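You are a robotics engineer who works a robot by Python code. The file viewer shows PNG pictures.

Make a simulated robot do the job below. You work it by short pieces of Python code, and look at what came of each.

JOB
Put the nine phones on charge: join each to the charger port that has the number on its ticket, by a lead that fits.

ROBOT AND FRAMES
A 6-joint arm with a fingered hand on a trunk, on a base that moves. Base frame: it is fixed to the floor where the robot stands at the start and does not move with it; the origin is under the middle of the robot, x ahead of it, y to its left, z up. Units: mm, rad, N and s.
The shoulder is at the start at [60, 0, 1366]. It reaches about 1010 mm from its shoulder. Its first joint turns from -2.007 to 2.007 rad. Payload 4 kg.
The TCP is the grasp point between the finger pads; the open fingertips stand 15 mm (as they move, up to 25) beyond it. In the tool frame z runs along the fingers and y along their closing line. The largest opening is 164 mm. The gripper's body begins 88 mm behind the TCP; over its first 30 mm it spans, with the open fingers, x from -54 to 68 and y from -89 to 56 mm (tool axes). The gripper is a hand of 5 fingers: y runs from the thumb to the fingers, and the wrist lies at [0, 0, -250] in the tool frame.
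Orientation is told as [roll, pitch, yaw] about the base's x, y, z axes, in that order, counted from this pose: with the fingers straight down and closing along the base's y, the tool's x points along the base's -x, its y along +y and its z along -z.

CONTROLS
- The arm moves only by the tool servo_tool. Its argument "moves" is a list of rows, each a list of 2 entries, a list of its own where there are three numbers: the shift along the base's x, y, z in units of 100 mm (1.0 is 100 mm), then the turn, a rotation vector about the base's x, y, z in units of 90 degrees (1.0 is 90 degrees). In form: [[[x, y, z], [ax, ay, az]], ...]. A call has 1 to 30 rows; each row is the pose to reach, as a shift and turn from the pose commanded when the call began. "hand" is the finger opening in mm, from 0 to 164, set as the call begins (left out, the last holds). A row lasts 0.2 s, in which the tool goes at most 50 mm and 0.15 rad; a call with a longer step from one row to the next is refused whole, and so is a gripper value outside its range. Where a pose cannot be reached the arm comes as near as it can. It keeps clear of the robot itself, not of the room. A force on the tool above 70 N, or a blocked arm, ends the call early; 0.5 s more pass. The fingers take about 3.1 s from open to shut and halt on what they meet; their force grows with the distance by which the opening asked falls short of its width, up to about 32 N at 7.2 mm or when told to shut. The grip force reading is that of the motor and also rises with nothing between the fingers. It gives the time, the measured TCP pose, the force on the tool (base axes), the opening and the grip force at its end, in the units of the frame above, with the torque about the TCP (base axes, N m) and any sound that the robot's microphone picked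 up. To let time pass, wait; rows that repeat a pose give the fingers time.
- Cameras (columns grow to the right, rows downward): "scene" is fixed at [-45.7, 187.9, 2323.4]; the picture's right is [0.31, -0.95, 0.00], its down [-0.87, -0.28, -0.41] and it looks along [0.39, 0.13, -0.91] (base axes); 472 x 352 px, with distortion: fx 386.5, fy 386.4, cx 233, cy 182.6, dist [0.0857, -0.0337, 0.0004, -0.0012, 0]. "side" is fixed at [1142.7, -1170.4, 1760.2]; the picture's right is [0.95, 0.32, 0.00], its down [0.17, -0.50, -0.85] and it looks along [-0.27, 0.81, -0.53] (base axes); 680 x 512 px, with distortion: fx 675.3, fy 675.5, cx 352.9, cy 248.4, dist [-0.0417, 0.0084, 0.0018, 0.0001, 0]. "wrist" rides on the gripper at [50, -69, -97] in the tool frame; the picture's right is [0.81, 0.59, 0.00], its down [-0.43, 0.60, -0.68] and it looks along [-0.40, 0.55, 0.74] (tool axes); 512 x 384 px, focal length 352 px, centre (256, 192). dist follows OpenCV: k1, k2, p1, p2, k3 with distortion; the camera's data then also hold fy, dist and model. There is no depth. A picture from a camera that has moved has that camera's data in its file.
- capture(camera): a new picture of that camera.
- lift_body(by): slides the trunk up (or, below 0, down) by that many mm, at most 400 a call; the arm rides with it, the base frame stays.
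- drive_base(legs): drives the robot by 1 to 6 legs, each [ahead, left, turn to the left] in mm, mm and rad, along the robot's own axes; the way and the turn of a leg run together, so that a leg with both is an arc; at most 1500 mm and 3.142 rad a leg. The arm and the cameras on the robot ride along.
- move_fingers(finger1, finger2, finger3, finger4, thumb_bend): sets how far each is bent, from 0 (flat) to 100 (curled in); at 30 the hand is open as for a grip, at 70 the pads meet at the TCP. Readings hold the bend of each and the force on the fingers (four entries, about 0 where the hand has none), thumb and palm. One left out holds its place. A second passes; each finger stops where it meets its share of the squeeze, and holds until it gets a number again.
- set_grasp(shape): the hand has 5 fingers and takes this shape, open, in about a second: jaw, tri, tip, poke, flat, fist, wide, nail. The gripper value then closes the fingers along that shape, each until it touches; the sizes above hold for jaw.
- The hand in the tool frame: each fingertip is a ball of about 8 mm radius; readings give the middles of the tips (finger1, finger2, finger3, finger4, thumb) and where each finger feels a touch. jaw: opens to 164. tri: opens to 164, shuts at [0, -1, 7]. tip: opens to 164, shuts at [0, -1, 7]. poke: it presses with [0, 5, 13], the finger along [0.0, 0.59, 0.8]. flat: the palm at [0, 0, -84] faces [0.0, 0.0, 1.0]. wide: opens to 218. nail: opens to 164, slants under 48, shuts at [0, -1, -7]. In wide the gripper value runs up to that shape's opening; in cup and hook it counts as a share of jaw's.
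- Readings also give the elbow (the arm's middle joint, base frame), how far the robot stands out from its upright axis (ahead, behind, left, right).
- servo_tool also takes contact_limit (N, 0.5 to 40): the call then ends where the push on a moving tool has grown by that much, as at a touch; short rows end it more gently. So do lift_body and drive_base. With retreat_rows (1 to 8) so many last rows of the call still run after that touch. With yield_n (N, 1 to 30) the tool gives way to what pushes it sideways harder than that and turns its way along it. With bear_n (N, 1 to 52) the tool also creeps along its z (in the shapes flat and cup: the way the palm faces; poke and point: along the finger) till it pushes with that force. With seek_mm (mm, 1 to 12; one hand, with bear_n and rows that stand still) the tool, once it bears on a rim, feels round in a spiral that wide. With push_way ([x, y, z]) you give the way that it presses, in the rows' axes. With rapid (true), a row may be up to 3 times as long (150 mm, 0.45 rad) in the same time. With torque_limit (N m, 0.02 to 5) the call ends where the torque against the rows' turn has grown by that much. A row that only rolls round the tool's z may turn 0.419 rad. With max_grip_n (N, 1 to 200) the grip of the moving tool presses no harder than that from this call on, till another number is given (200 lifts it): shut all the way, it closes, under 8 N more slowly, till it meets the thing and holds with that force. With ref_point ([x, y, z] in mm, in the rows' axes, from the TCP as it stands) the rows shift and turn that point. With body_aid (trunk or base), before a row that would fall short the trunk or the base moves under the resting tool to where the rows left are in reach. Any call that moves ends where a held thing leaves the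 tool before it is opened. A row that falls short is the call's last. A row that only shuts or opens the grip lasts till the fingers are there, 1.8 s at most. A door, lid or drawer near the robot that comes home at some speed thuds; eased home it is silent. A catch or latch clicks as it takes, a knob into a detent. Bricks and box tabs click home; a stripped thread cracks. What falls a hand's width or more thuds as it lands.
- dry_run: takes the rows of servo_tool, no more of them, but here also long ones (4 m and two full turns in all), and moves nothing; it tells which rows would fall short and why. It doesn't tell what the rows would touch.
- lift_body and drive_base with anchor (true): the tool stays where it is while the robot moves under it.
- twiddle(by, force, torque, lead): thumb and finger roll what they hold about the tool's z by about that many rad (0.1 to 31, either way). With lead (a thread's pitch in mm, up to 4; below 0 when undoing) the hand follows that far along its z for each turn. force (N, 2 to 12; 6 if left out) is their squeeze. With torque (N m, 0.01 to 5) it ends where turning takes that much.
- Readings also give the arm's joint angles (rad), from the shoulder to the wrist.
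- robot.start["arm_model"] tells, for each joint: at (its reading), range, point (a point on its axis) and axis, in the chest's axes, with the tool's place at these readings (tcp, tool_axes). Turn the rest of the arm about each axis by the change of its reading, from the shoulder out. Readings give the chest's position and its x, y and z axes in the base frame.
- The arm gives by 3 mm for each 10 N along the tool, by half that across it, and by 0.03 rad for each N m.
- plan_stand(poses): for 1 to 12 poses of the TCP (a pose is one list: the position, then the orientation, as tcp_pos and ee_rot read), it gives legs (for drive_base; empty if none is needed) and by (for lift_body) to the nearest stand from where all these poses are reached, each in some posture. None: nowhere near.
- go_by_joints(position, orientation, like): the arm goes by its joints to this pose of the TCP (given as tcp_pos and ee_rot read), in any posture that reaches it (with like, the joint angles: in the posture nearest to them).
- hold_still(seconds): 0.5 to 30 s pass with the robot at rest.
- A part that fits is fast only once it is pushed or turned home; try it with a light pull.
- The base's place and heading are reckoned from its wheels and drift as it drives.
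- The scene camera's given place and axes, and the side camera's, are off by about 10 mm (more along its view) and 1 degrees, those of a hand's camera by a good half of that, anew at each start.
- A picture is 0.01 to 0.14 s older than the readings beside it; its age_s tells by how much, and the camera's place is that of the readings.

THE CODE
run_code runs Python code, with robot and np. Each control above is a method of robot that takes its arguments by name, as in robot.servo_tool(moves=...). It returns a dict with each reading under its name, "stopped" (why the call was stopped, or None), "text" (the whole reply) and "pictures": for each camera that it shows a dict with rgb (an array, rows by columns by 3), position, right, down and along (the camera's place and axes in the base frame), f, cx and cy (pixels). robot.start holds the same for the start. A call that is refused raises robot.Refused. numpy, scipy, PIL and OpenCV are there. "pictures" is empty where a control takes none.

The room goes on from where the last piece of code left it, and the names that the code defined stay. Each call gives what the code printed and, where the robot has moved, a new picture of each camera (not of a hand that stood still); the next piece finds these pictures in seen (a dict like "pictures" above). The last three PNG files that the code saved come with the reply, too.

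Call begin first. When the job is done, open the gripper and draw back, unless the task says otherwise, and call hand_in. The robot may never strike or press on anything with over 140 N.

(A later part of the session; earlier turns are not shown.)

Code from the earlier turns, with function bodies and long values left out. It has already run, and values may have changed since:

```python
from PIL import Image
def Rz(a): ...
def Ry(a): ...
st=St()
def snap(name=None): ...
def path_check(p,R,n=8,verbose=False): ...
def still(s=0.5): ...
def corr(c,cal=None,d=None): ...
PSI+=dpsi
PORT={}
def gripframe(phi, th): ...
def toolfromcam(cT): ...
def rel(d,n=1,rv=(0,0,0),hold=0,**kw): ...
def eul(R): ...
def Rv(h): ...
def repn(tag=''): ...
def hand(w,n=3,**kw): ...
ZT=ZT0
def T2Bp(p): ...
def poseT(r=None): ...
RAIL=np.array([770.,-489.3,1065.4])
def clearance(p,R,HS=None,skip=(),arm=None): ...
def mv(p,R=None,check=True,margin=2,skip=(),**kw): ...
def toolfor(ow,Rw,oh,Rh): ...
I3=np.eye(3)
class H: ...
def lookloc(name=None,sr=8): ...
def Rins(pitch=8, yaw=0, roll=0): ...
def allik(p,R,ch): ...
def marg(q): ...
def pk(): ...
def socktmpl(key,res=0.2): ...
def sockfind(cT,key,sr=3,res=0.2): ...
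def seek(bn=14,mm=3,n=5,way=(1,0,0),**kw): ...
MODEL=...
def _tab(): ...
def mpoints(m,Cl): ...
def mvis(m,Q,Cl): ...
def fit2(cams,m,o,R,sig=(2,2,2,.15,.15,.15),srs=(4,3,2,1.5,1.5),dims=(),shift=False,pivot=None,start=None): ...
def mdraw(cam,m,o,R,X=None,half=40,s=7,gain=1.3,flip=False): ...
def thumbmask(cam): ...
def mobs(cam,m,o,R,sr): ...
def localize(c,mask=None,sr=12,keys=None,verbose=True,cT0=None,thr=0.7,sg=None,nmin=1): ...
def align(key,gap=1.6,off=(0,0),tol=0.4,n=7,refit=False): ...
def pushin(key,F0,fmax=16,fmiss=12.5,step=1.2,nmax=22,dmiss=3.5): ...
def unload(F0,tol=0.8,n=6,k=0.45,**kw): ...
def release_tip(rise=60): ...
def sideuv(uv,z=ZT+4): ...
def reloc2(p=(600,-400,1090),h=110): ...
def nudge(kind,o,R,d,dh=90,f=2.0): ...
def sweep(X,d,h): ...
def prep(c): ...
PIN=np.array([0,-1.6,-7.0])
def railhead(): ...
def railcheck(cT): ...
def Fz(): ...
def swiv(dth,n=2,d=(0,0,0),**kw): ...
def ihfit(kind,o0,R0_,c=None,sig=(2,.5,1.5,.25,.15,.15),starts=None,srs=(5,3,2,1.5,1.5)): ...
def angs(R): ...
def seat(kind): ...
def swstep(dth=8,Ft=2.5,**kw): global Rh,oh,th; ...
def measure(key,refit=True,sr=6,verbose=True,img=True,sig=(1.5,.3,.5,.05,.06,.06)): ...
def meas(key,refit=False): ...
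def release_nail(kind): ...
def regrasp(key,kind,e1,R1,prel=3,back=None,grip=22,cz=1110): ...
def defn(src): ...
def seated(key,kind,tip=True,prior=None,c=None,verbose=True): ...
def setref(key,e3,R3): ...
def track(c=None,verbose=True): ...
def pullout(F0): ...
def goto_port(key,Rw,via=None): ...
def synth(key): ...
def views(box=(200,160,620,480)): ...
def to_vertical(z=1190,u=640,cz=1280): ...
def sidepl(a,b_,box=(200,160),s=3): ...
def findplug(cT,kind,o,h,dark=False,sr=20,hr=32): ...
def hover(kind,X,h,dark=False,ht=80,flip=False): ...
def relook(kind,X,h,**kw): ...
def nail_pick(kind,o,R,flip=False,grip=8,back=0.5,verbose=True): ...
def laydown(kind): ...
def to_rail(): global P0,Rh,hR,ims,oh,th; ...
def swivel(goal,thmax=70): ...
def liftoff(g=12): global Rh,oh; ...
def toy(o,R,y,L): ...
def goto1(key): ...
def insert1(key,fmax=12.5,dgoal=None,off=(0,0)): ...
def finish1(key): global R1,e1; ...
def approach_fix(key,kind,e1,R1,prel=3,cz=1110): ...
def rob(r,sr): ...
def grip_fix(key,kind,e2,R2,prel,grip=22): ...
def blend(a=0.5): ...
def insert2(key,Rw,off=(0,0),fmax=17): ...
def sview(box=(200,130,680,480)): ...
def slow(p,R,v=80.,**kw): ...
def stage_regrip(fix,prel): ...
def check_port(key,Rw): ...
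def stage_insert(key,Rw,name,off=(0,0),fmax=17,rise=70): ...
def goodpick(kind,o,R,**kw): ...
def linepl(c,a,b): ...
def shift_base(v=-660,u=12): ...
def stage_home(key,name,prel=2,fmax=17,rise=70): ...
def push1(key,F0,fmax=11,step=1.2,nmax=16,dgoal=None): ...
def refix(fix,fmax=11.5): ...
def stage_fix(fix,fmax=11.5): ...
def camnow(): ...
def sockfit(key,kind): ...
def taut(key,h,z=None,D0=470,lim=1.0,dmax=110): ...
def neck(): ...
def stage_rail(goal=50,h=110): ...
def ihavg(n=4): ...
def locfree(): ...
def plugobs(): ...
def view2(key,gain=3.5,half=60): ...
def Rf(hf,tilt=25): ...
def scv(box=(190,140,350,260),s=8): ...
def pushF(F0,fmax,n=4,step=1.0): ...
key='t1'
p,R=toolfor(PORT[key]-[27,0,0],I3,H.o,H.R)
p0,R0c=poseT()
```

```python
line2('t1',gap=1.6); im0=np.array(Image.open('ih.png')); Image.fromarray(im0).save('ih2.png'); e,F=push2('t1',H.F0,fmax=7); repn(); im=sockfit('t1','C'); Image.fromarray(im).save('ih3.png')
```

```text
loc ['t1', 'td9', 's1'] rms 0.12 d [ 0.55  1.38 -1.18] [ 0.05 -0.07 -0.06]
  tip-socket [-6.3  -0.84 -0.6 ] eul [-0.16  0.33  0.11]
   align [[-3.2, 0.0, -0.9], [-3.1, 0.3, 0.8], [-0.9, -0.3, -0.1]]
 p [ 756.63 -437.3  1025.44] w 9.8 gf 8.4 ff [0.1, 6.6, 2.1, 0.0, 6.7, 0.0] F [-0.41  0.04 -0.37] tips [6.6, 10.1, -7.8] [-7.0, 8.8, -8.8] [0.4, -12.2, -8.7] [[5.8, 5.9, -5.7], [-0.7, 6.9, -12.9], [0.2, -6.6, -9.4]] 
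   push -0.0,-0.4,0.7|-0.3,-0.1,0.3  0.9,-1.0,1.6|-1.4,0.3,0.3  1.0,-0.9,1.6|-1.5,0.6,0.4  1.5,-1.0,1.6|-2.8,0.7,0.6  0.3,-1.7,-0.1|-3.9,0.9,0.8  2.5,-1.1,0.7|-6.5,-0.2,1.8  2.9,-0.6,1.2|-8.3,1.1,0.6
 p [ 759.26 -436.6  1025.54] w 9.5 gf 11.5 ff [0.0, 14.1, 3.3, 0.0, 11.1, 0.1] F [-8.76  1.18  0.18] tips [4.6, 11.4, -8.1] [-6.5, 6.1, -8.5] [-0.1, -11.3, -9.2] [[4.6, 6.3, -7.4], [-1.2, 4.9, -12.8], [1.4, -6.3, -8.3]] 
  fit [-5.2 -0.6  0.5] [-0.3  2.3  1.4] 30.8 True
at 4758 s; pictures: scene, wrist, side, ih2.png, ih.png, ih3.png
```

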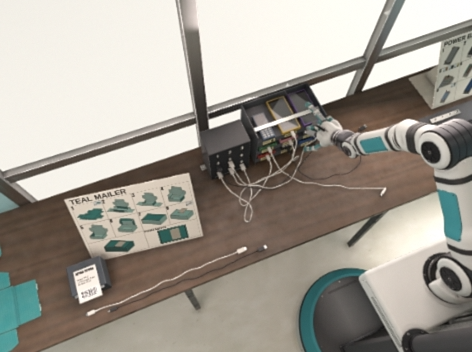

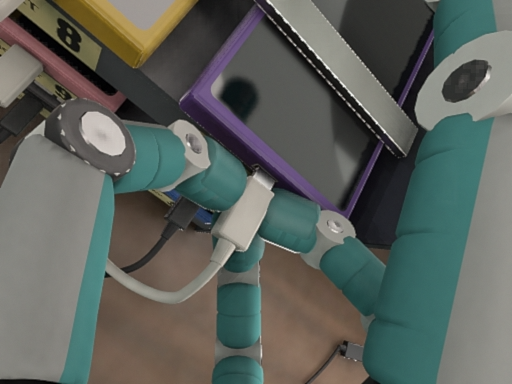

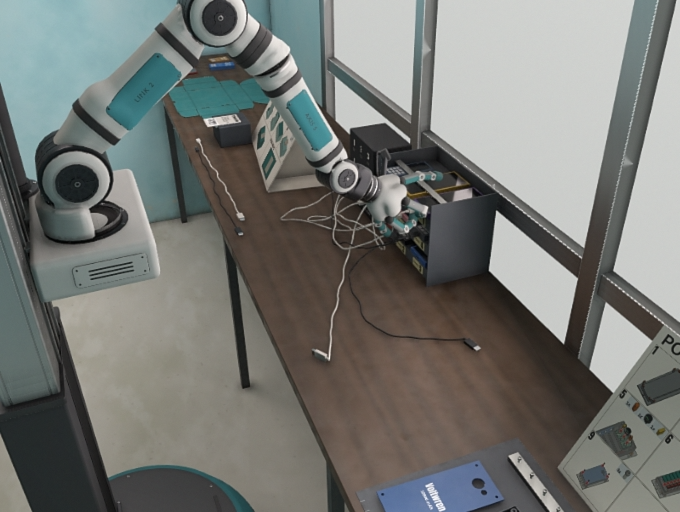

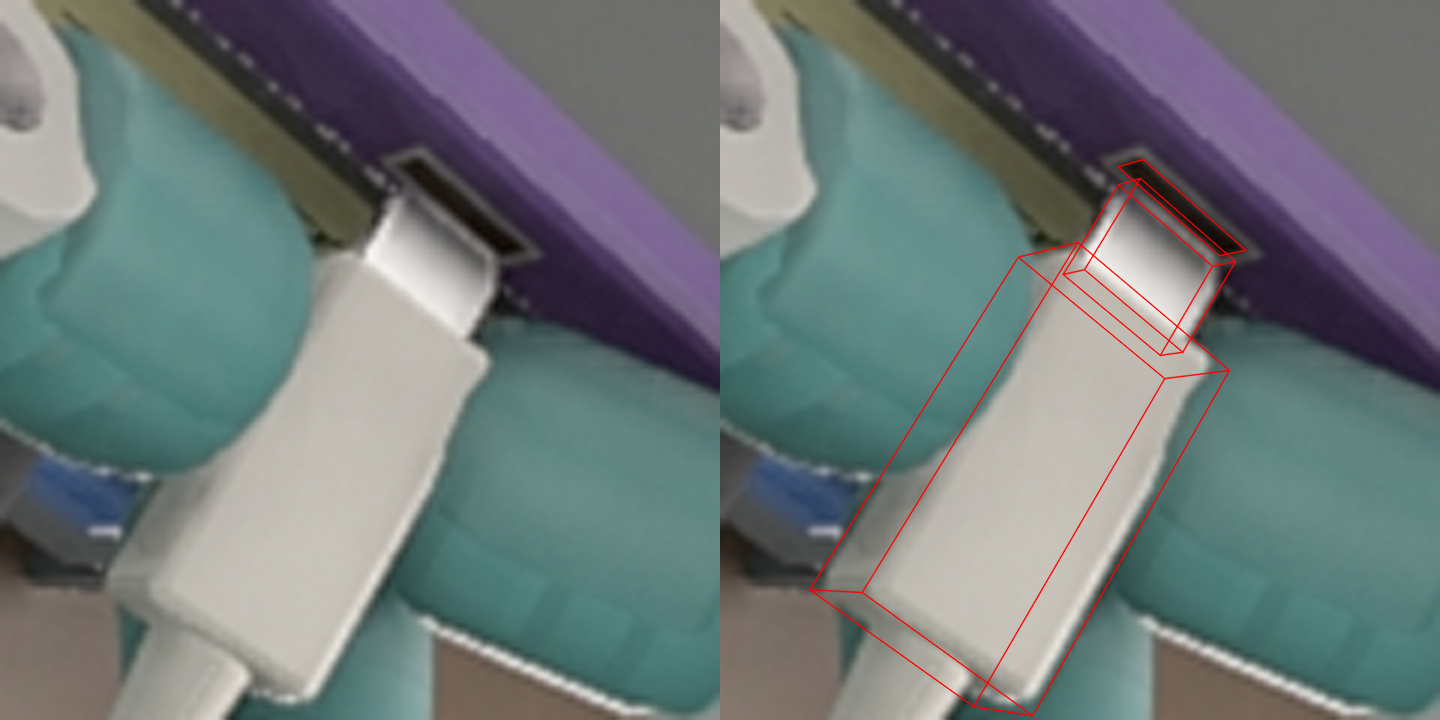

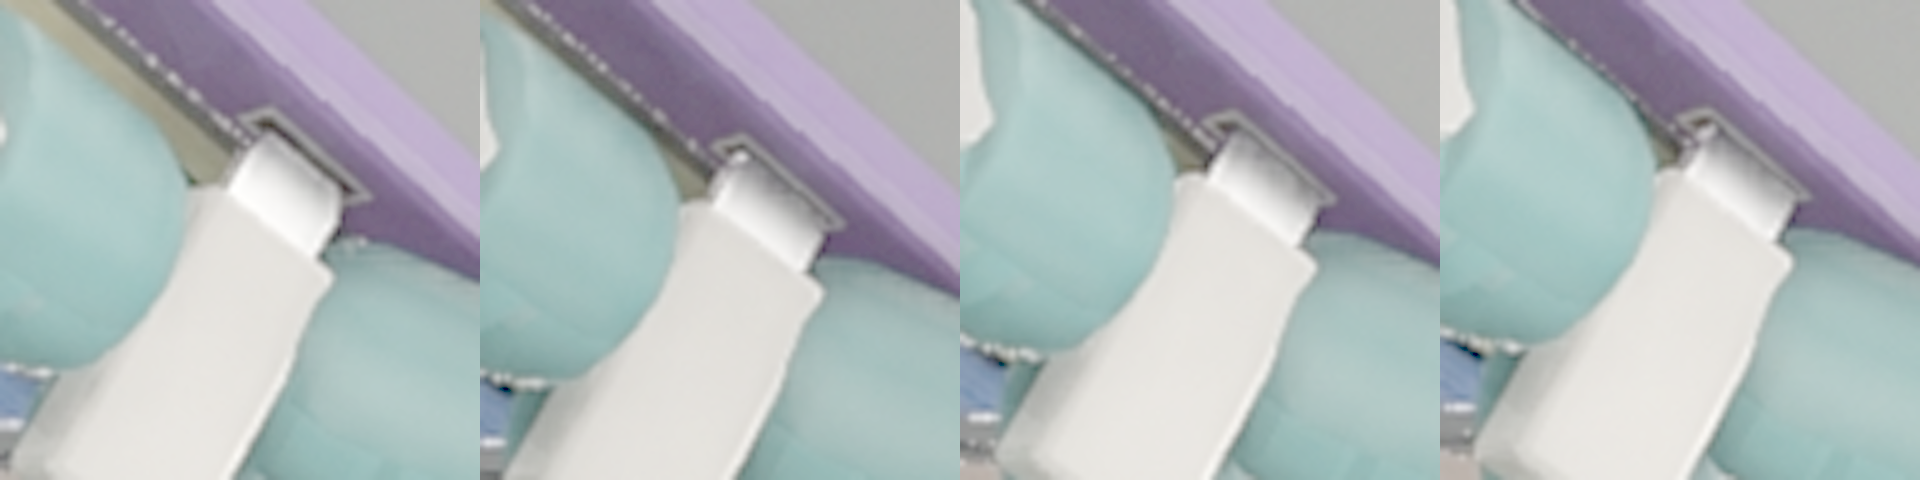

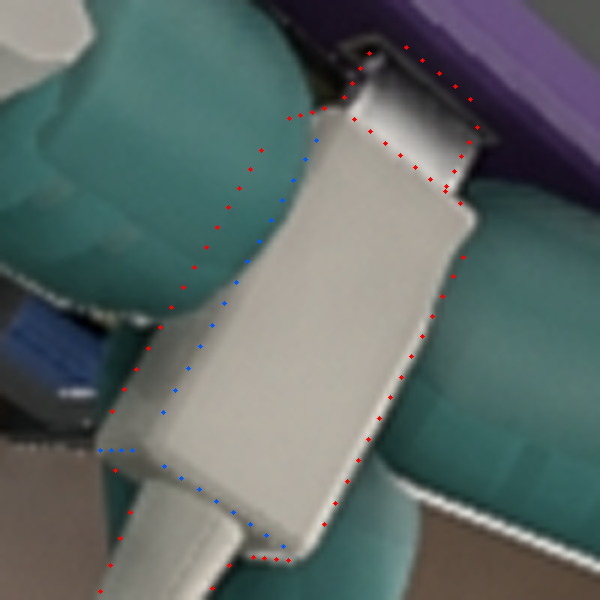

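```python
unload(H.F0,tol=1.0); rel([-8,0,0],4,hold=2); repn(); rel([-25,0,8],4,hold=1); p0,R0c=poseT(); mv([705,-460,1080],R0c); hR=railhead()
Rr=Rz(np.radians(hR))@Ry(np.radians(-66))@Rv(0); print(eul(Rr.T@poseT()[1]).round(0)); mv([700,-489,1090],Rr); print(st.r['joint angles']); mv([680,-489,1095],Rv(hR)); print(st.r['joint angles']); repn()
```

```text
p [ 751.74 -436.02 1025.94] w 8.8 gf 8.7 ff [0.1, 7.1, 2.2, 0.1, 7.2, 0.0] F [ 0.04  0.27 -0.4 ] tips [7.5, 12.0, -6.7] [-6.2, 7.0, -9.8] [-0.5, -11.5, -7.8] [[3.7, 5.0, -7.0], [-0.5, 6.1, -13.1], [2.1, -6.7, -8.1]] 
[  4. -13.  11.]
[0.017, 0.565, 0.0, 2.222, -0.003, -0.803, 1.573]
[0.017, 0.658, 0.0, 1.489, -0.002, 0.991, 1.567]
 p [ 682.3  -490.01 1095.04] w 7.2 gf 8.4 ff [0.1, 7.1, 1.9, 0.1, 7.2, 0.0] F [-0.17  0.27 -0.5 ] tips [7.5, 12.0, -6.7] [-6.2, 7.0, -9.8] [-0.5, -11.5, -7.8] [[5.3, 6.2, -5.9], [-0.5, 4.7, -11.7], [2.0, -6.0, -8.4]]
at 4768 s; pictures: scene, wrist, side
```

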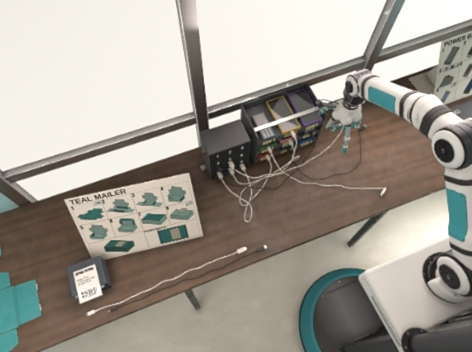

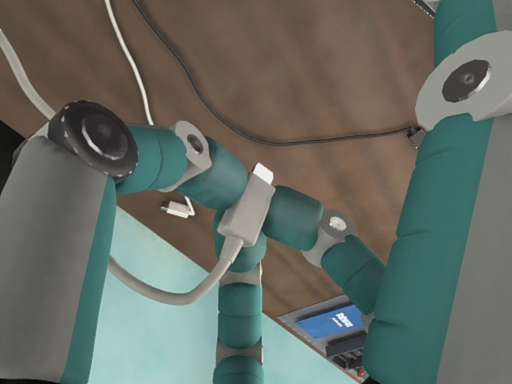

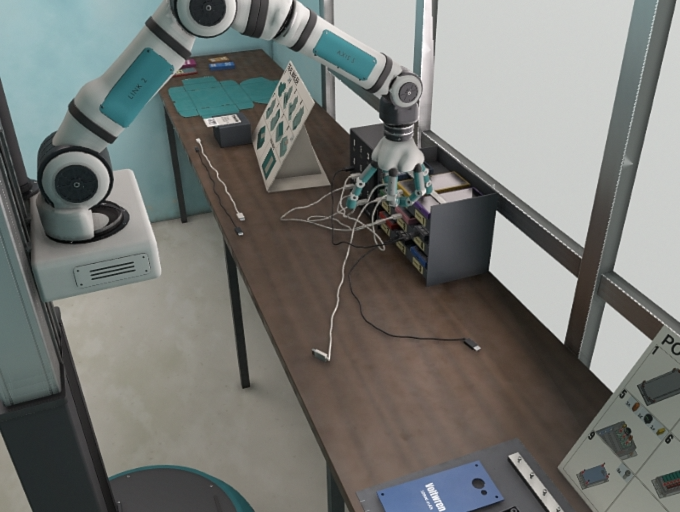

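```python
slow([590,-390,1020],Rv(-30),90); slow([520,-340,900],Rv(-55),80); laydown('C'); o,R=hover('C',[520,-340],-55); Image.fromarray(H.im).save('ih.png'); print(st.r['joint angles'])
```

```text
laid at 14.8
plug [ 534.8 -357.6  855. ] -13.7 55 0.58 34.1
[-0.281, 0.735, 0.0, 1.89, -0.007, 0.515, 2.834]
at 4782 s; pictures: scene, wrist, side, ih.png
```

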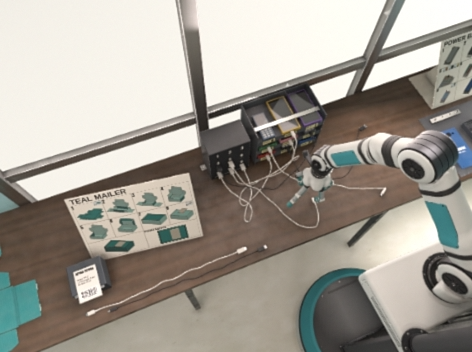

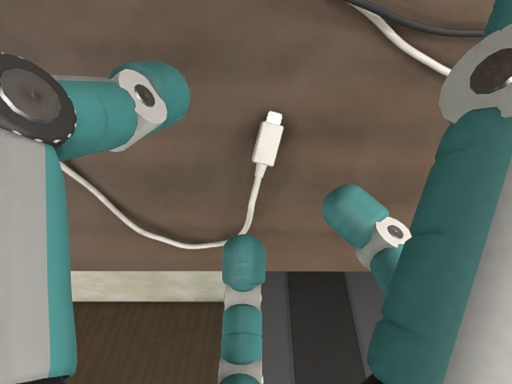

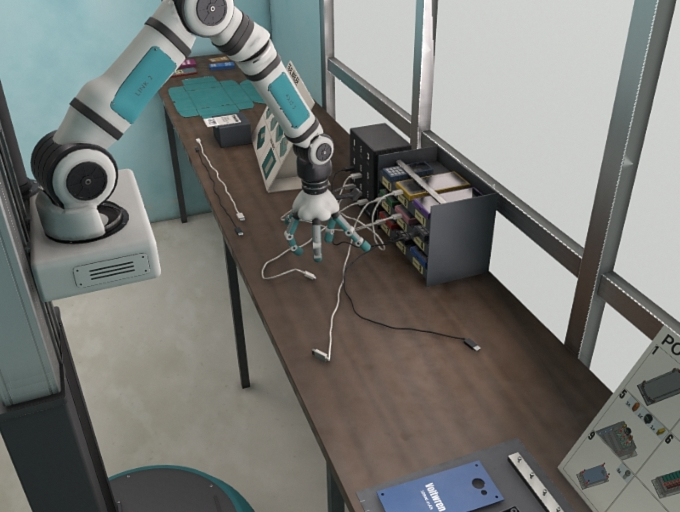

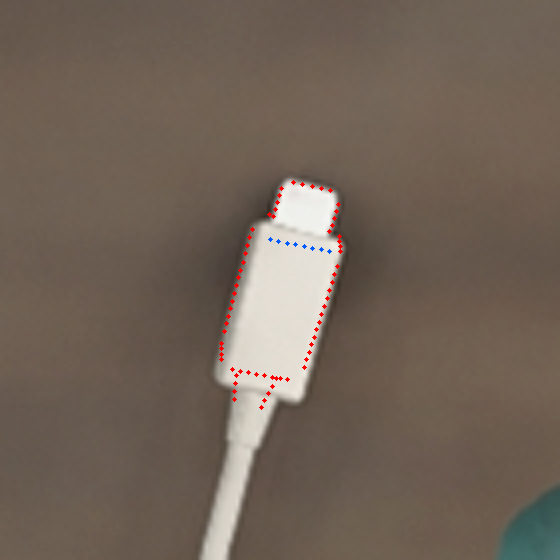

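```python
o,R=hover('C',o[:2]-12*R[:2,0],-14); im=H.im; o2,R2,mm,info=fit2([prep(H.cT)],MODEL['C'],o,R,sig=(4,4,4,.3,.3,.1),srs=(5,3,2,1.5,1.5)); print(o2.round(1),eul(R2).round(1),info['score']); Image.fromarray(np.hstack([im,mdraw(H.cT,MODEL['C'],o2,R2,half=70,s=4,gain=1.2)])).save('ih.png'); sc=sview()
```

```text
plug [ 533.5 -358.2  855. ] -4.1 79 0.67 35.2
[ 533.4 -358.4  854. ] [ -1.   31.2 -17.2] 55.4
at 4785 s; pictures: scene, wrist, side, ih.png, side.png
```

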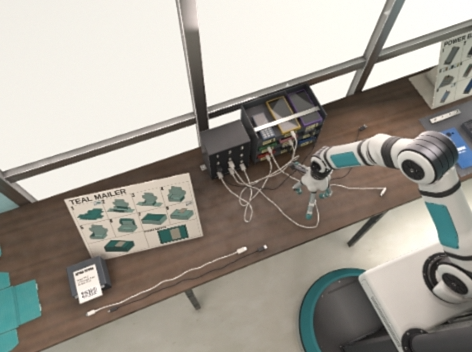

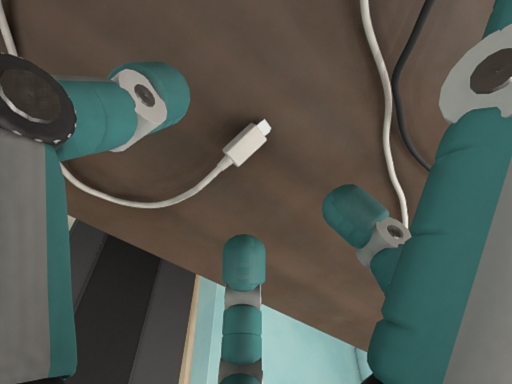

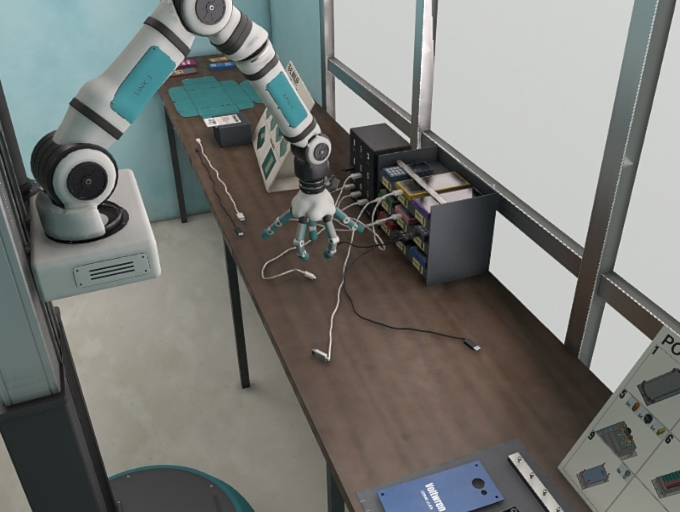

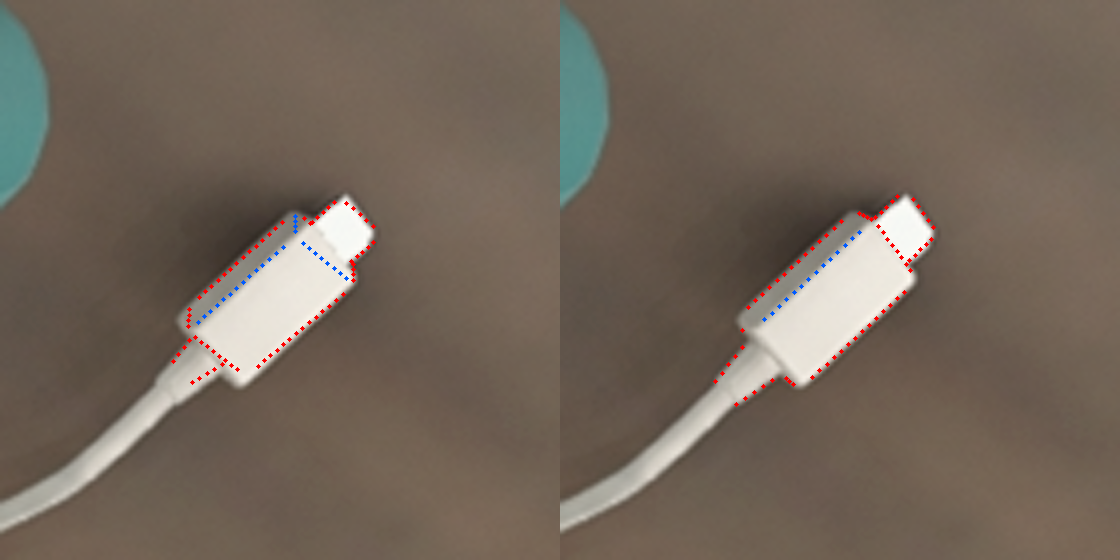

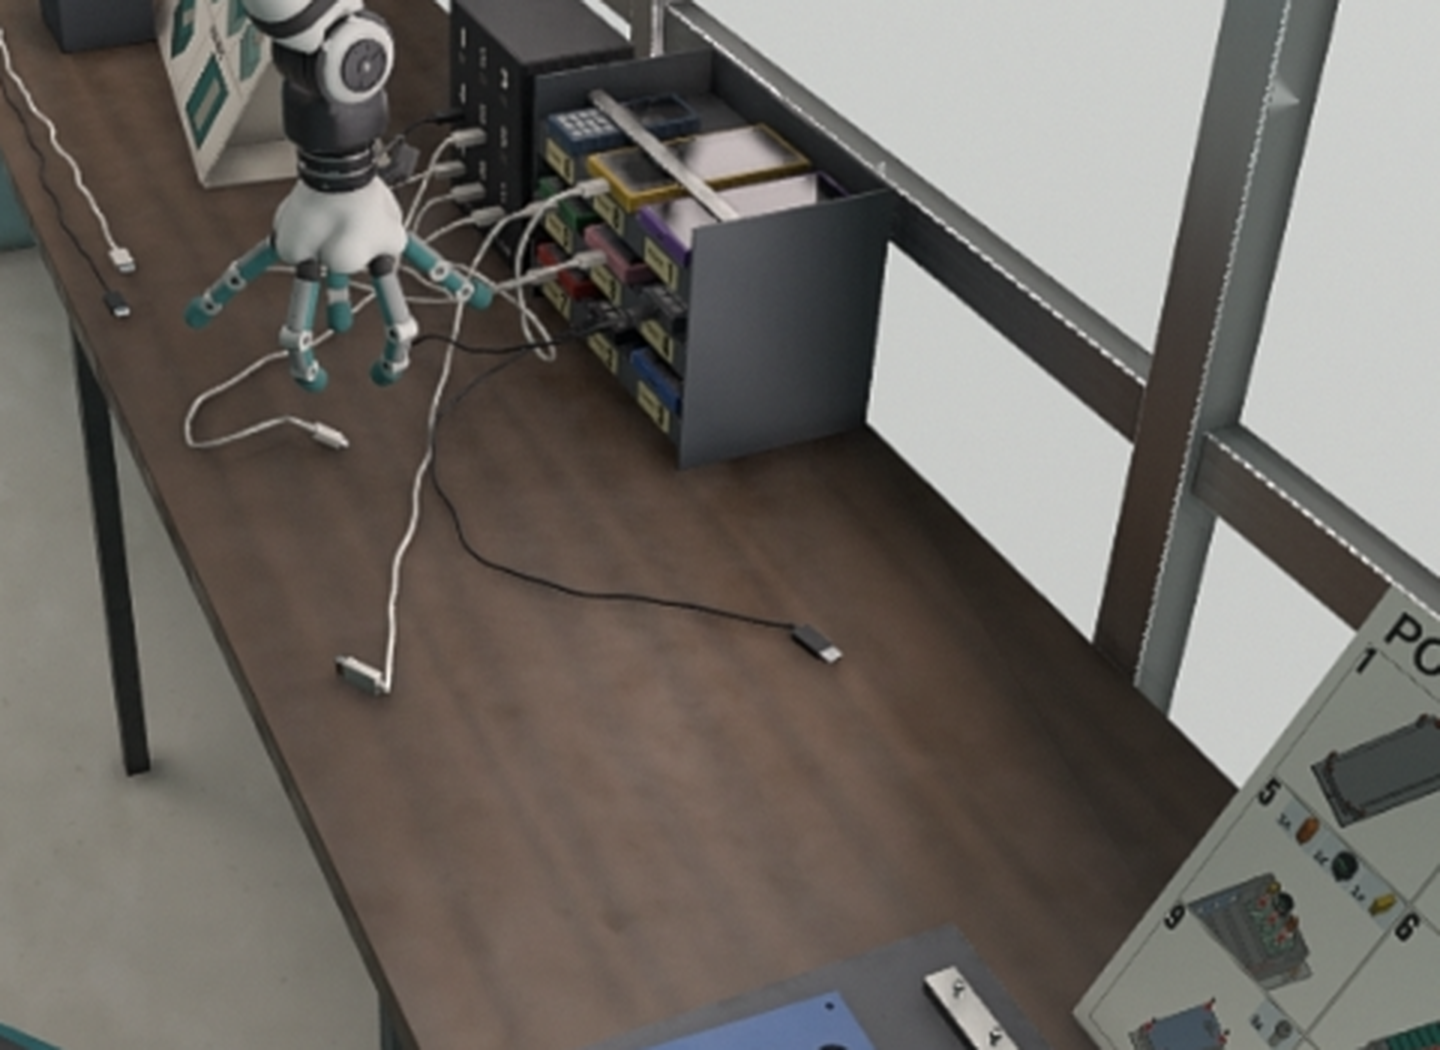

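```python
ok=nail_pick('C',o2,R2,back=2.0); print(ok); H.o,H.R=np.array([12,-0.8,-1.0]),gripframe(0,22); 
cand=[]; c=snap()
for t_ in (0,12,24,36):
    G_=gripframe(0,t_); oh,Rh,info=ihfit('C',np.array([0,-0.8,-5-t_/12])+G_[:,0]*13.5,G_,c,sig=(3,1,2,.4,.15,.15),srs=(5,4,3,2,1.5),starts=[np.zeros(6),[-2,0,0,0,0,0],[2,0,0,0,0,0],[0,0,0,.3,0,0],[0,0,0,-.3,0,0]]); cand.append((info['score'],oh,Rh)); print(info['score'],oh.round(1),angs(Rh))
_,H.o,H.R=max(cand,key=lambda r:r[0]); ihbest(10,c)
```

```text
picked p [ 520.89 -356.13  876.14] w 9.3 gf 5.5 ff [0.0, 3.9, 3.7, 0.1, 6.1, 0.1] F [0.2  0.08 0.1 ] tips [7.0, 10.9, -7.1] [-8.0, 11.1, -6.9] [-0.4, -12.0, -6.7] [[5.3, 5.1, -7.2], [-4.7, 5.9, -6.2], [0.5, -7.1, -6.2]] 
True
7.8 [15.2 -3.1 -7.5] th -13 yaw 12 roll -5
10.8 [17.5 -2.9 -3.7] th 5 yaw 9 roll -3
23.8 [17.4 -1.7 -0.1] th 26 yaw 5 roll -7
17.9 [16.8 -1.8 -0.7] th 27 yaw 5 roll -7
   33.8 [18.6 -3.5 -2.1] th 17 yaw 13 roll -5 [[-15.7, -5.3, 0.5], [-17.3, 7.7, -0.7]]
   31.7 [18.6 -4.2 -3.7] th 11 yaw 16 roll -4 [[-15.8, -5.2, 0.6], [-16.8, 7.8, -0.3]]
   28.5 [17.6 -2.  -0.7] th 17 yaw 12 roll -0 [[-14.8, -4.1, 2.6], [-16.5, 8.7, 0.3]]
   28.1 [17.6 -2.  -0.8] th 17 yaw 12 roll -0 [[-14.8, -4.1, 2.6], [-16.5, 8.7, 0.3]]
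   27.6 [16.9 -0.8  1.1] th 24 yaw 8 roll -9 [[-14.6, -4.4, 2.3], [-16.9, 8.5, 1.5]]
at 4796 s; pictures: scene, wrist, side, ih2.png
```

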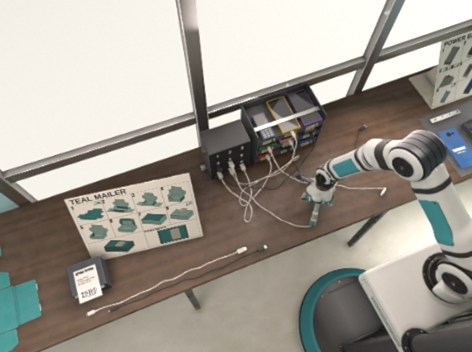

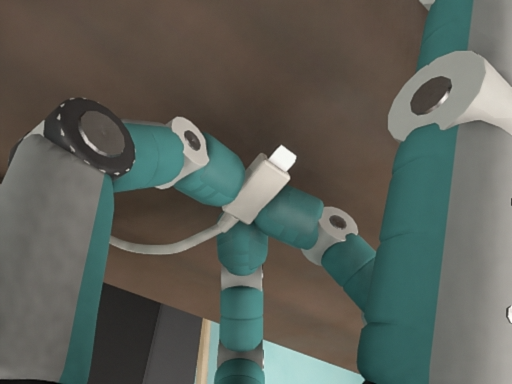

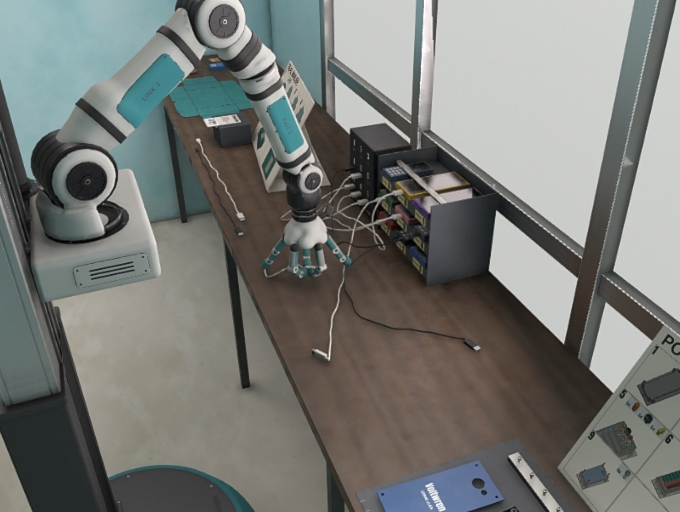

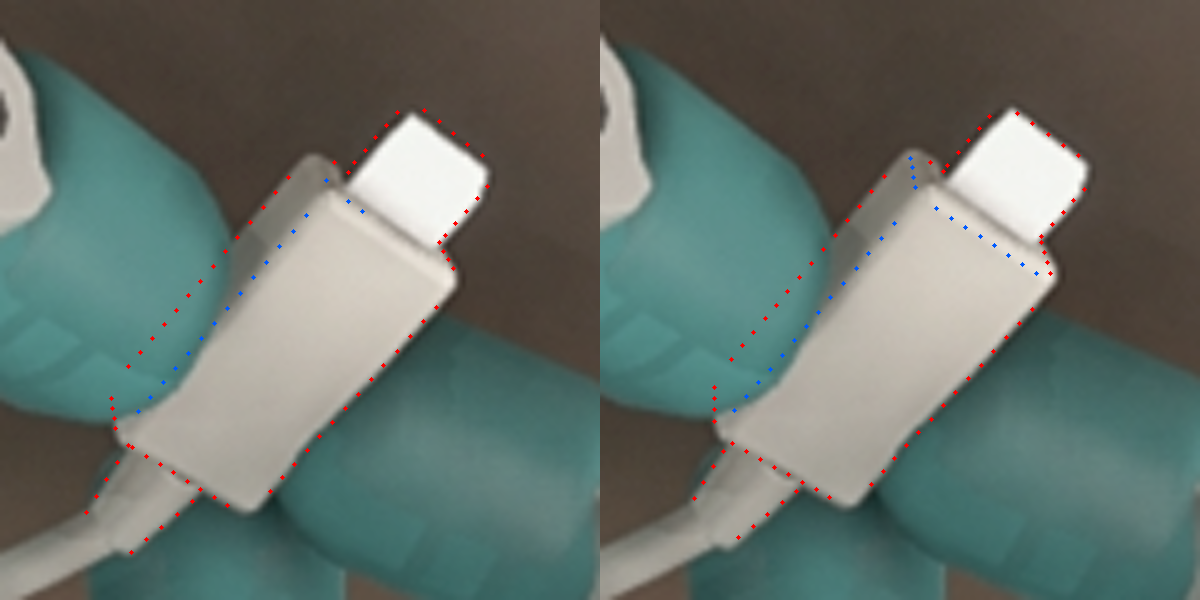

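```python
slow([490,-405,885],Rv(-68),60); print(st.r['joint angles']); rel([0,0,ZT+14-poseT()[0][2]],3,hold=1); rel([0,0,0],1,hold=8,bear_n=4); repn(); hand(24,6); rel([0,0,50],4,hold=1); hand(70,2,max_grip_n=200)
o,R=hover('C',[490,-410],-62); im=H.im; o2,R2,mm,info=fit2([prep(H.cT)],MODEL['C'],o,R,sig=(4,4,4,.3,.3,.1),srs=(5,3,2,1.5,1.5)); print(o2.round(1),eul(R2).round(1),info['score']); Image.fromarray(np.hstack([im,mdraw(H.cT,MODEL['C'],o2,R2,half=70,s=4,gain=1.2)])).save('ih.png')
```

```text
[-0.185, 0.754, 0.0, 2.094, -0.009, 0.297, 2.969]
 p [ 491.12 -406.03  860.24] w 8.6 gf 8.1 ff [0.5, 5.0, 4.5, 2.8, 7.8, 0.0] F [-0.21 -0.46  1.64] tips [7.0, 10.9, -7.1] [-8.1, 9.9, -7.2] [-0.4, -12.0, -6.7] [[97.1, -31.8, 8.6], [5.9, 5.0, -7.1], [-3.6, 6.0, -6.4], [-90.0, -29.7, 10.7], [1.7, -7.3, -7.3]] 
plug [ 494.7 -418.7  855. ] -30.7 59 0.72 30.0
[ 496.7 -420.   854.9] [  6.1  14.2 -35.2] 46.3
at 4810 s; pictures: scene, wrist, side, ih.png
```

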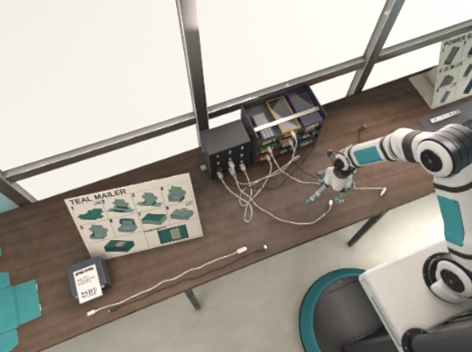

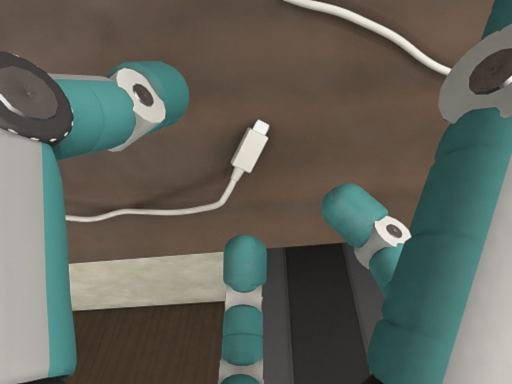

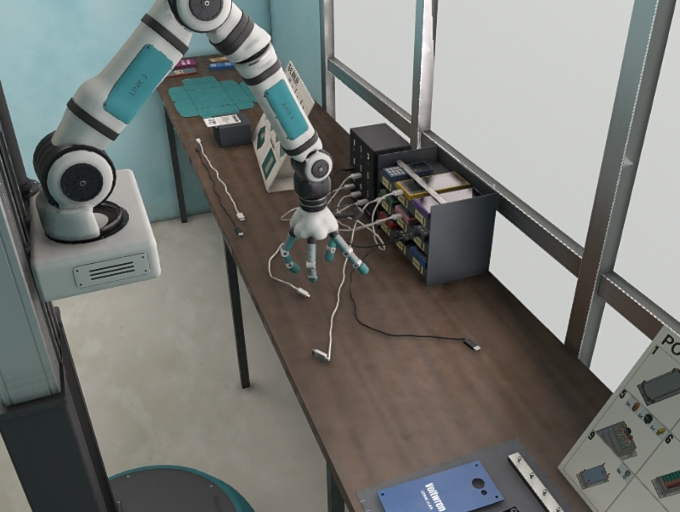

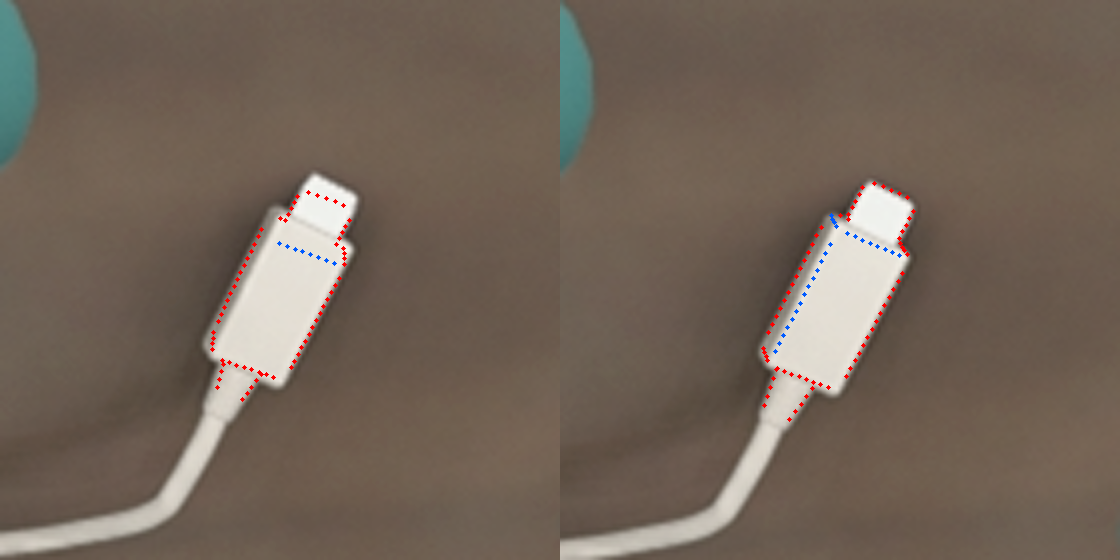

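```python
defn('''
def look3(kind,o,R):
    h=eul(R)[2]; Rt=Rv(h); X=o-MODEL[kind]['L']/2*R[:,0]; mv(np.array([X[0],X[1],ZT+70])-Rt@np.array([-15,18,0])*[1,1,0],Rt); still(0.7); cT=prep(corr(snap()))
    o2,R2,mm,info=max((fit2([cT],MODEL[kind],o+d_,R,sig=(4,4,.8,.2,.2,.1),srs=(6,4,3,2,1.5,1.5)) for d_ in ([0,0,0],[2,0,0],[-2,0,0],[0,2,0],[0,-2,0])),key=lambda r:r[3]['score'])
    print('  look3',o2.round(1),eul(R2).round(1),info['score']); H.im=mdraw(cT,MODEL[kind],o2,R2,half=70,s=4,gain=2 if H.dark else 1.2); return o2,R2
def ihany(kind):
    cand=[]; c=snap(); L=MODEL[kind]['L']
    for t_ in (0,14,28):
        G_=gripframe(0,t_); oh,Rh,info=ihfit(kind,np.array([0,-0.8,-4-t_/10])+G_[:,0]*(L/2+1),G_,c,sig=(3,1,2,.4,.15,.15),srs=(5,4,3,2,1.5),starts=[np.zeros(6),[-2.5,0,0,0,0,0],[2.5,0,0,0,0,0],[0,0,0,.3,0,0],[0,0,0,-.3,0,0]]); cand.append((info['score'],oh,Rh))
    _,H.o,H.R=max(cand,key=lambda r:r[0]); ihbest(10,c)
''')
o3,R3=look3('C',o2,R2); Image.fromarray(H.im).save('ih.png'); ok=nail_pick('C',o3,R3,back=0.8); print(ok); ihany('C')
```

```text
look3 [ 496.5 -421.   853. ] [ -2.1  26.6 -38.5] 62.2
picked p [ 484.51 -415.74  875.84] w 9.8 gf 7.6 ff [0.0, 4.3, 4.1, 0.0, 7.8, 0.1] F [ 0.26 -0.04 -0.16] tips [6.4, 10.6, -7.2] [-8.4, 10.3, -6.2] [-0.1, -12.9, -7.2] [[7.9, 5.1, -7.4], [-7.5, 6.7, -8.0], [0.0, -6.7, -6.8]] 
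True
   35.3 [11.   0.8 -1.5] th 26 yaw 1 roll -3 [[-5.5, -4.4, 3.7], [-12.1, 7.7, 0.3]]
   35.2 [11.   0.9 -1.5] th 26 yaw 1 roll -2 [[-5.4, -4.3, 3.8], [-12.1, 7.8, 0.2]]
   34.8 [10.9  1.  -1.4] th 27 yaw 0 roll -3 [[-5.4, -4.3, 3.8], [-12.1, 7.7, 0.3]]
   34.6 [10.9  1.  -1.3] th 27 yaw 0 roll -3 [[-5.4, -4.3, 3.8], [-12.1, 7.8, 0.3]]
   34.6 [10.9  1.  -1.4] th 27 yaw 0 roll -3 [[-5.4, -4.3, 3.8], [-12.2, 7.7, 0.3]]
at 4823 s; pictures: scene, wrist, side, ih.png, ih2.png
```

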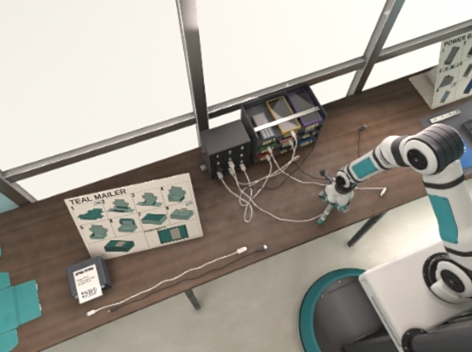

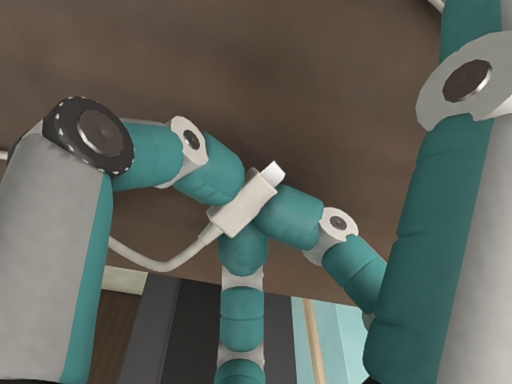

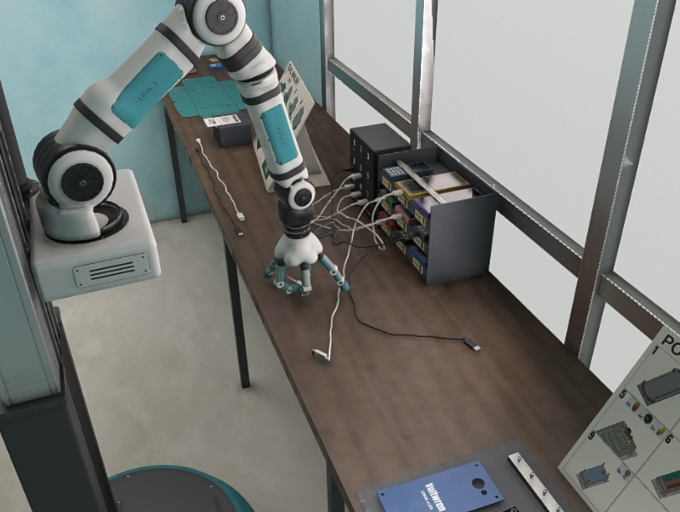

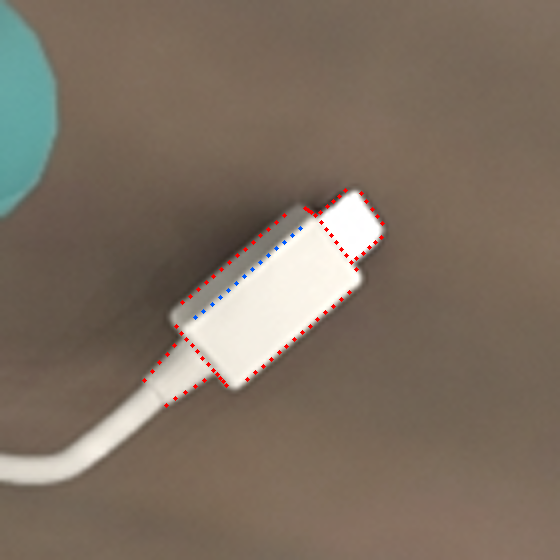

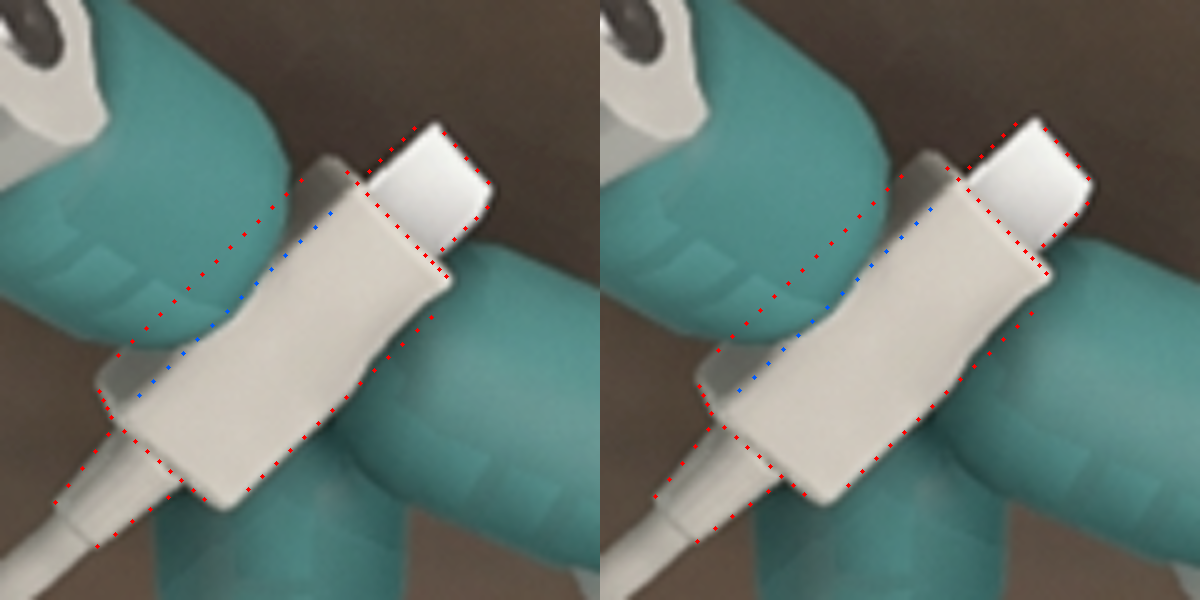

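```python
print(PIN)
raycorr(0.9); slow([560,-380,1000],Rv(-10),90); slow([600,-330,1090],Rv(40),90); cc=reloc2((610,-300,1100),68); hR=railhead(); slow([660,-400,1105],Rv(20),70); slow([720,-489,1105],Rv(hR),50); still(0.5); ihbest(8); raycorr(0.9)
t0=np.degrees(np.arctan2(H.R[2,0],H.R[0,0])); Rr=Rz(np.radians(hR))@Ry(np.radians(-t0))@Rv(0); ow=np.array([RAIL[0]+25,RAIL[1],RAIL[2]+3.7]); pr=ow-Rr@H.o
mv(pr+[0,0,14],Rr,skip=('wallR',)); still(0.7); c=snap(); cT=corr(c); dv,n=railcheck(cT); print(t0,pr,dv,n,st.r['joint angles'])
```

```text
[ 0.  -1.6 -7. ]
  raycorr 1.8 -1.82 [11.8 -0.1 -2.8]
  loc ['td1', 'tt9', 's1'] rms 0.12 d [-0.85 -0.88  0.11] [-0.01 -0.02  0.04]
   36.6 [11.4  1.2 -2.1] th 27 yaw -1 roll -1 [[-6.1, -3.8, 2.6], [-13.4, 8.3, 0.9]]
   34.9 [11.3  1.  -1.9] th 27 yaw -0 roll -5 [[-6.1, -4.2, 2.5], [-13.4, 8.1, 1.5]]
   34.4 [11.3  1.2 -2. ] th 27 yaw -1 roll -4 [[-6.1, -4.0, 2.5], [-13.4, 8.3, 1.4]]
   34.1 [11.6  0.8 -2.4] th 26 yaw 0 roll -5 [[-6.2, -4.2, 2.2], [-13.3, 8.1, 1.3]]
   33.7 [11.6  0.8 -2.4] th 26 yaw 0 roll -5 [[-6.2, -4.2, 2.2], [-13.3, 8.1, 1.4]]
  raycorr 2.02 -2.15 [12.3  0.1 -3.7]
26.706877287183463 [ 785.64 -489.23 1060.3 ] -0.39999999999999414 15 [0.023, 0.707, 0.0, 1.546, 0.017, 0.417, 1.552]
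at 4840 s; pictures: scene, wrist, side, ih2.png
```

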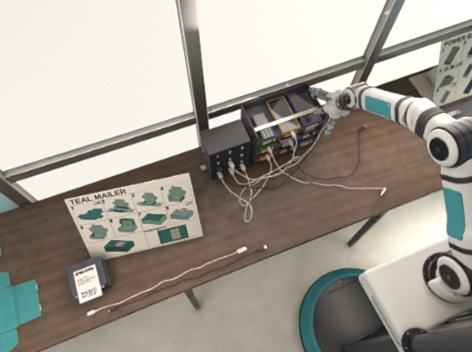

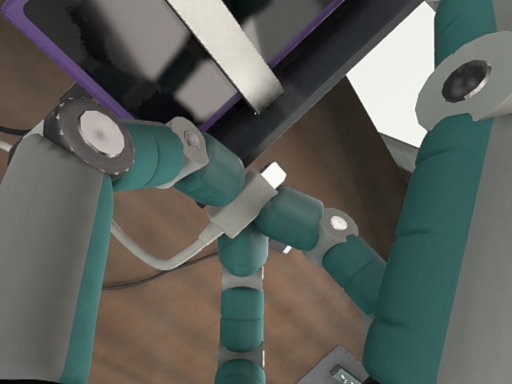

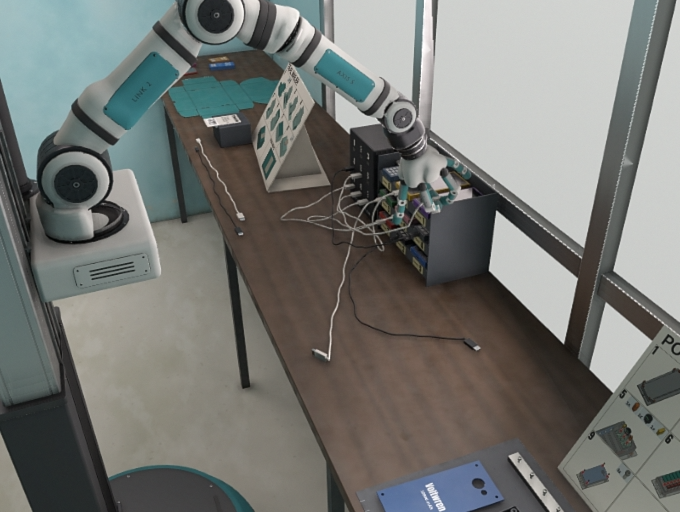

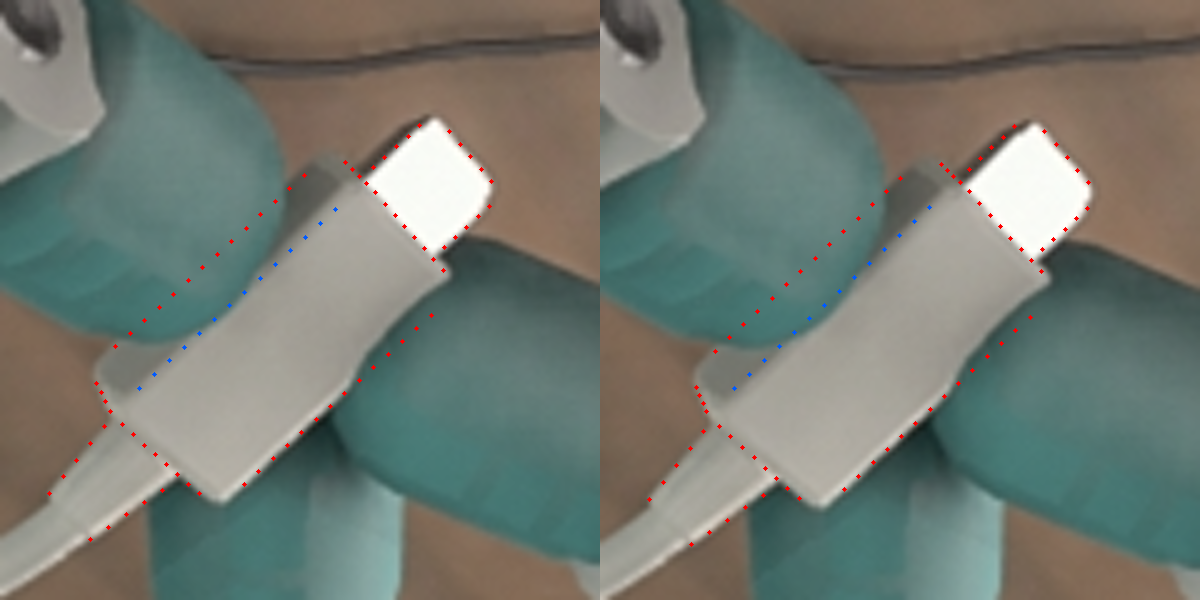

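```python
pt,Rt=toolfromcam(cT); rel([pr[0]-pt[0],RAIL[1]+dv-1.4-pt[1],pr[2]+2.5-pt[2]],3,hold=3)
for i in range(8):
    if Fz()[2]>0.8: break
    rel([0,0,-1],1,hold=3)
rel([0,0,0],1,hold=4,max_grip_n=4)
for i in range(4):
    if Fz()[2]>2.2: break
    rel([0,0,-0.8],1,hold=3)
repn('seated'); ims=[]; th=t0; oh,Rh,info=ihfit('C',H.o,H.R); print(oh.round(1),angs(Rh),info['score']); ims.append(H.im); H.g=4
swivel(51); liftoff(); ihbest(10)
```

```text
seated p [ 784.   -489.46 1061.4 ] w 10.3 gf 3.7 ff [0.0, 3.7, 2.6, 0.0, 6.4, 0.0] F [ 0.67 -0.13  2.56] tips [8.2, 10.8, -6.7] [-7.7, 11.5, -6.9] [-0.3, -12.0, -8.3] [[8.5, 5.0, -7.0], [-7.9, 5.8, -8.7], [0.3, -7.4, -8.6]] 
[12.3  0.6 -3.1] th 27 yaw 1 roll -1 32.5
34.70687728718346 | th 39 yaw 9 roll -12 cen [ 2.7  1.5 -9.9] sc 37.5 w 9.7 ff [0.1, 3.2, 0.7, 0.0, 3.3] F [-0.1  0.2  1. ] b 20.0
42.70687728718346 | th 46 yaw 7 roll -16 cen [  2.9   1.  -10. ] sc 33.9 w 9.8 ff [0.1, 3.5, 0.8, 0.1, 2.9] F [-0.1 -0.1  0.8] b 20.0
50.70687728718346 | th 53 yaw 4 roll -16 cen [  3.4   0.7 -10.2] sc 32.9 w 9.5 ff [0.0, 3.8, 0.1, 0.0, 3.5] F [0.1 0.2 0.7] b 20.0
off p [ 738.01 -489.46 1075.8 ] w 7.8 gf 8.8 ff [0.0, 6.3, 1.9, 0.0, 7.2, 0.1] F [-0.23 -0.19  0.48] tips [5.8, 11.6, -6.3] [-5.7, 7.7, -7.9] [-0.2, -10.1, -7.3] [[5.8, 7.1, -7.4], [-1.8, 5.8, -12.0], [1.6, -5.0, -8.1]] 
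   [10.7  0.2 -0.9] th 54 yaw 6 roll -16 27.7
   30.6 [10.4  0.8 -0.3] th 53 yaw 6 roll -16 [[-9.1, -5.4, -0.9], [-10.9, 7.3, -0.4]]
   30.4 [10.5  0.7 -0.4] th 53 yaw 6 roll -17 [[-9.1, -5.4, -1.1], [-10.9, 7.3, -0.4]]
   29.9 [10.5  0.7 -0.4] th 53 yaw 6 roll -16 [[-9.1, -5.4, -1.1], [-10.9, 7.3, -0.5]]
   29.8 [10.5  0.7 -0.4] th 53 yaw 6 roll -17 [[-9.1, -5.4, -1.1], [-10.9, 7.3, -0.4]]
   29.6 [10.5  0.7 -0.4] th 53 yaw 6 roll -17 [[-9.1, -5.4, -1.1], [-10.9, 7.3, -0.4]]
at 4853 s; pictures: scene, wrist, side, ih.png, ih2.png
```

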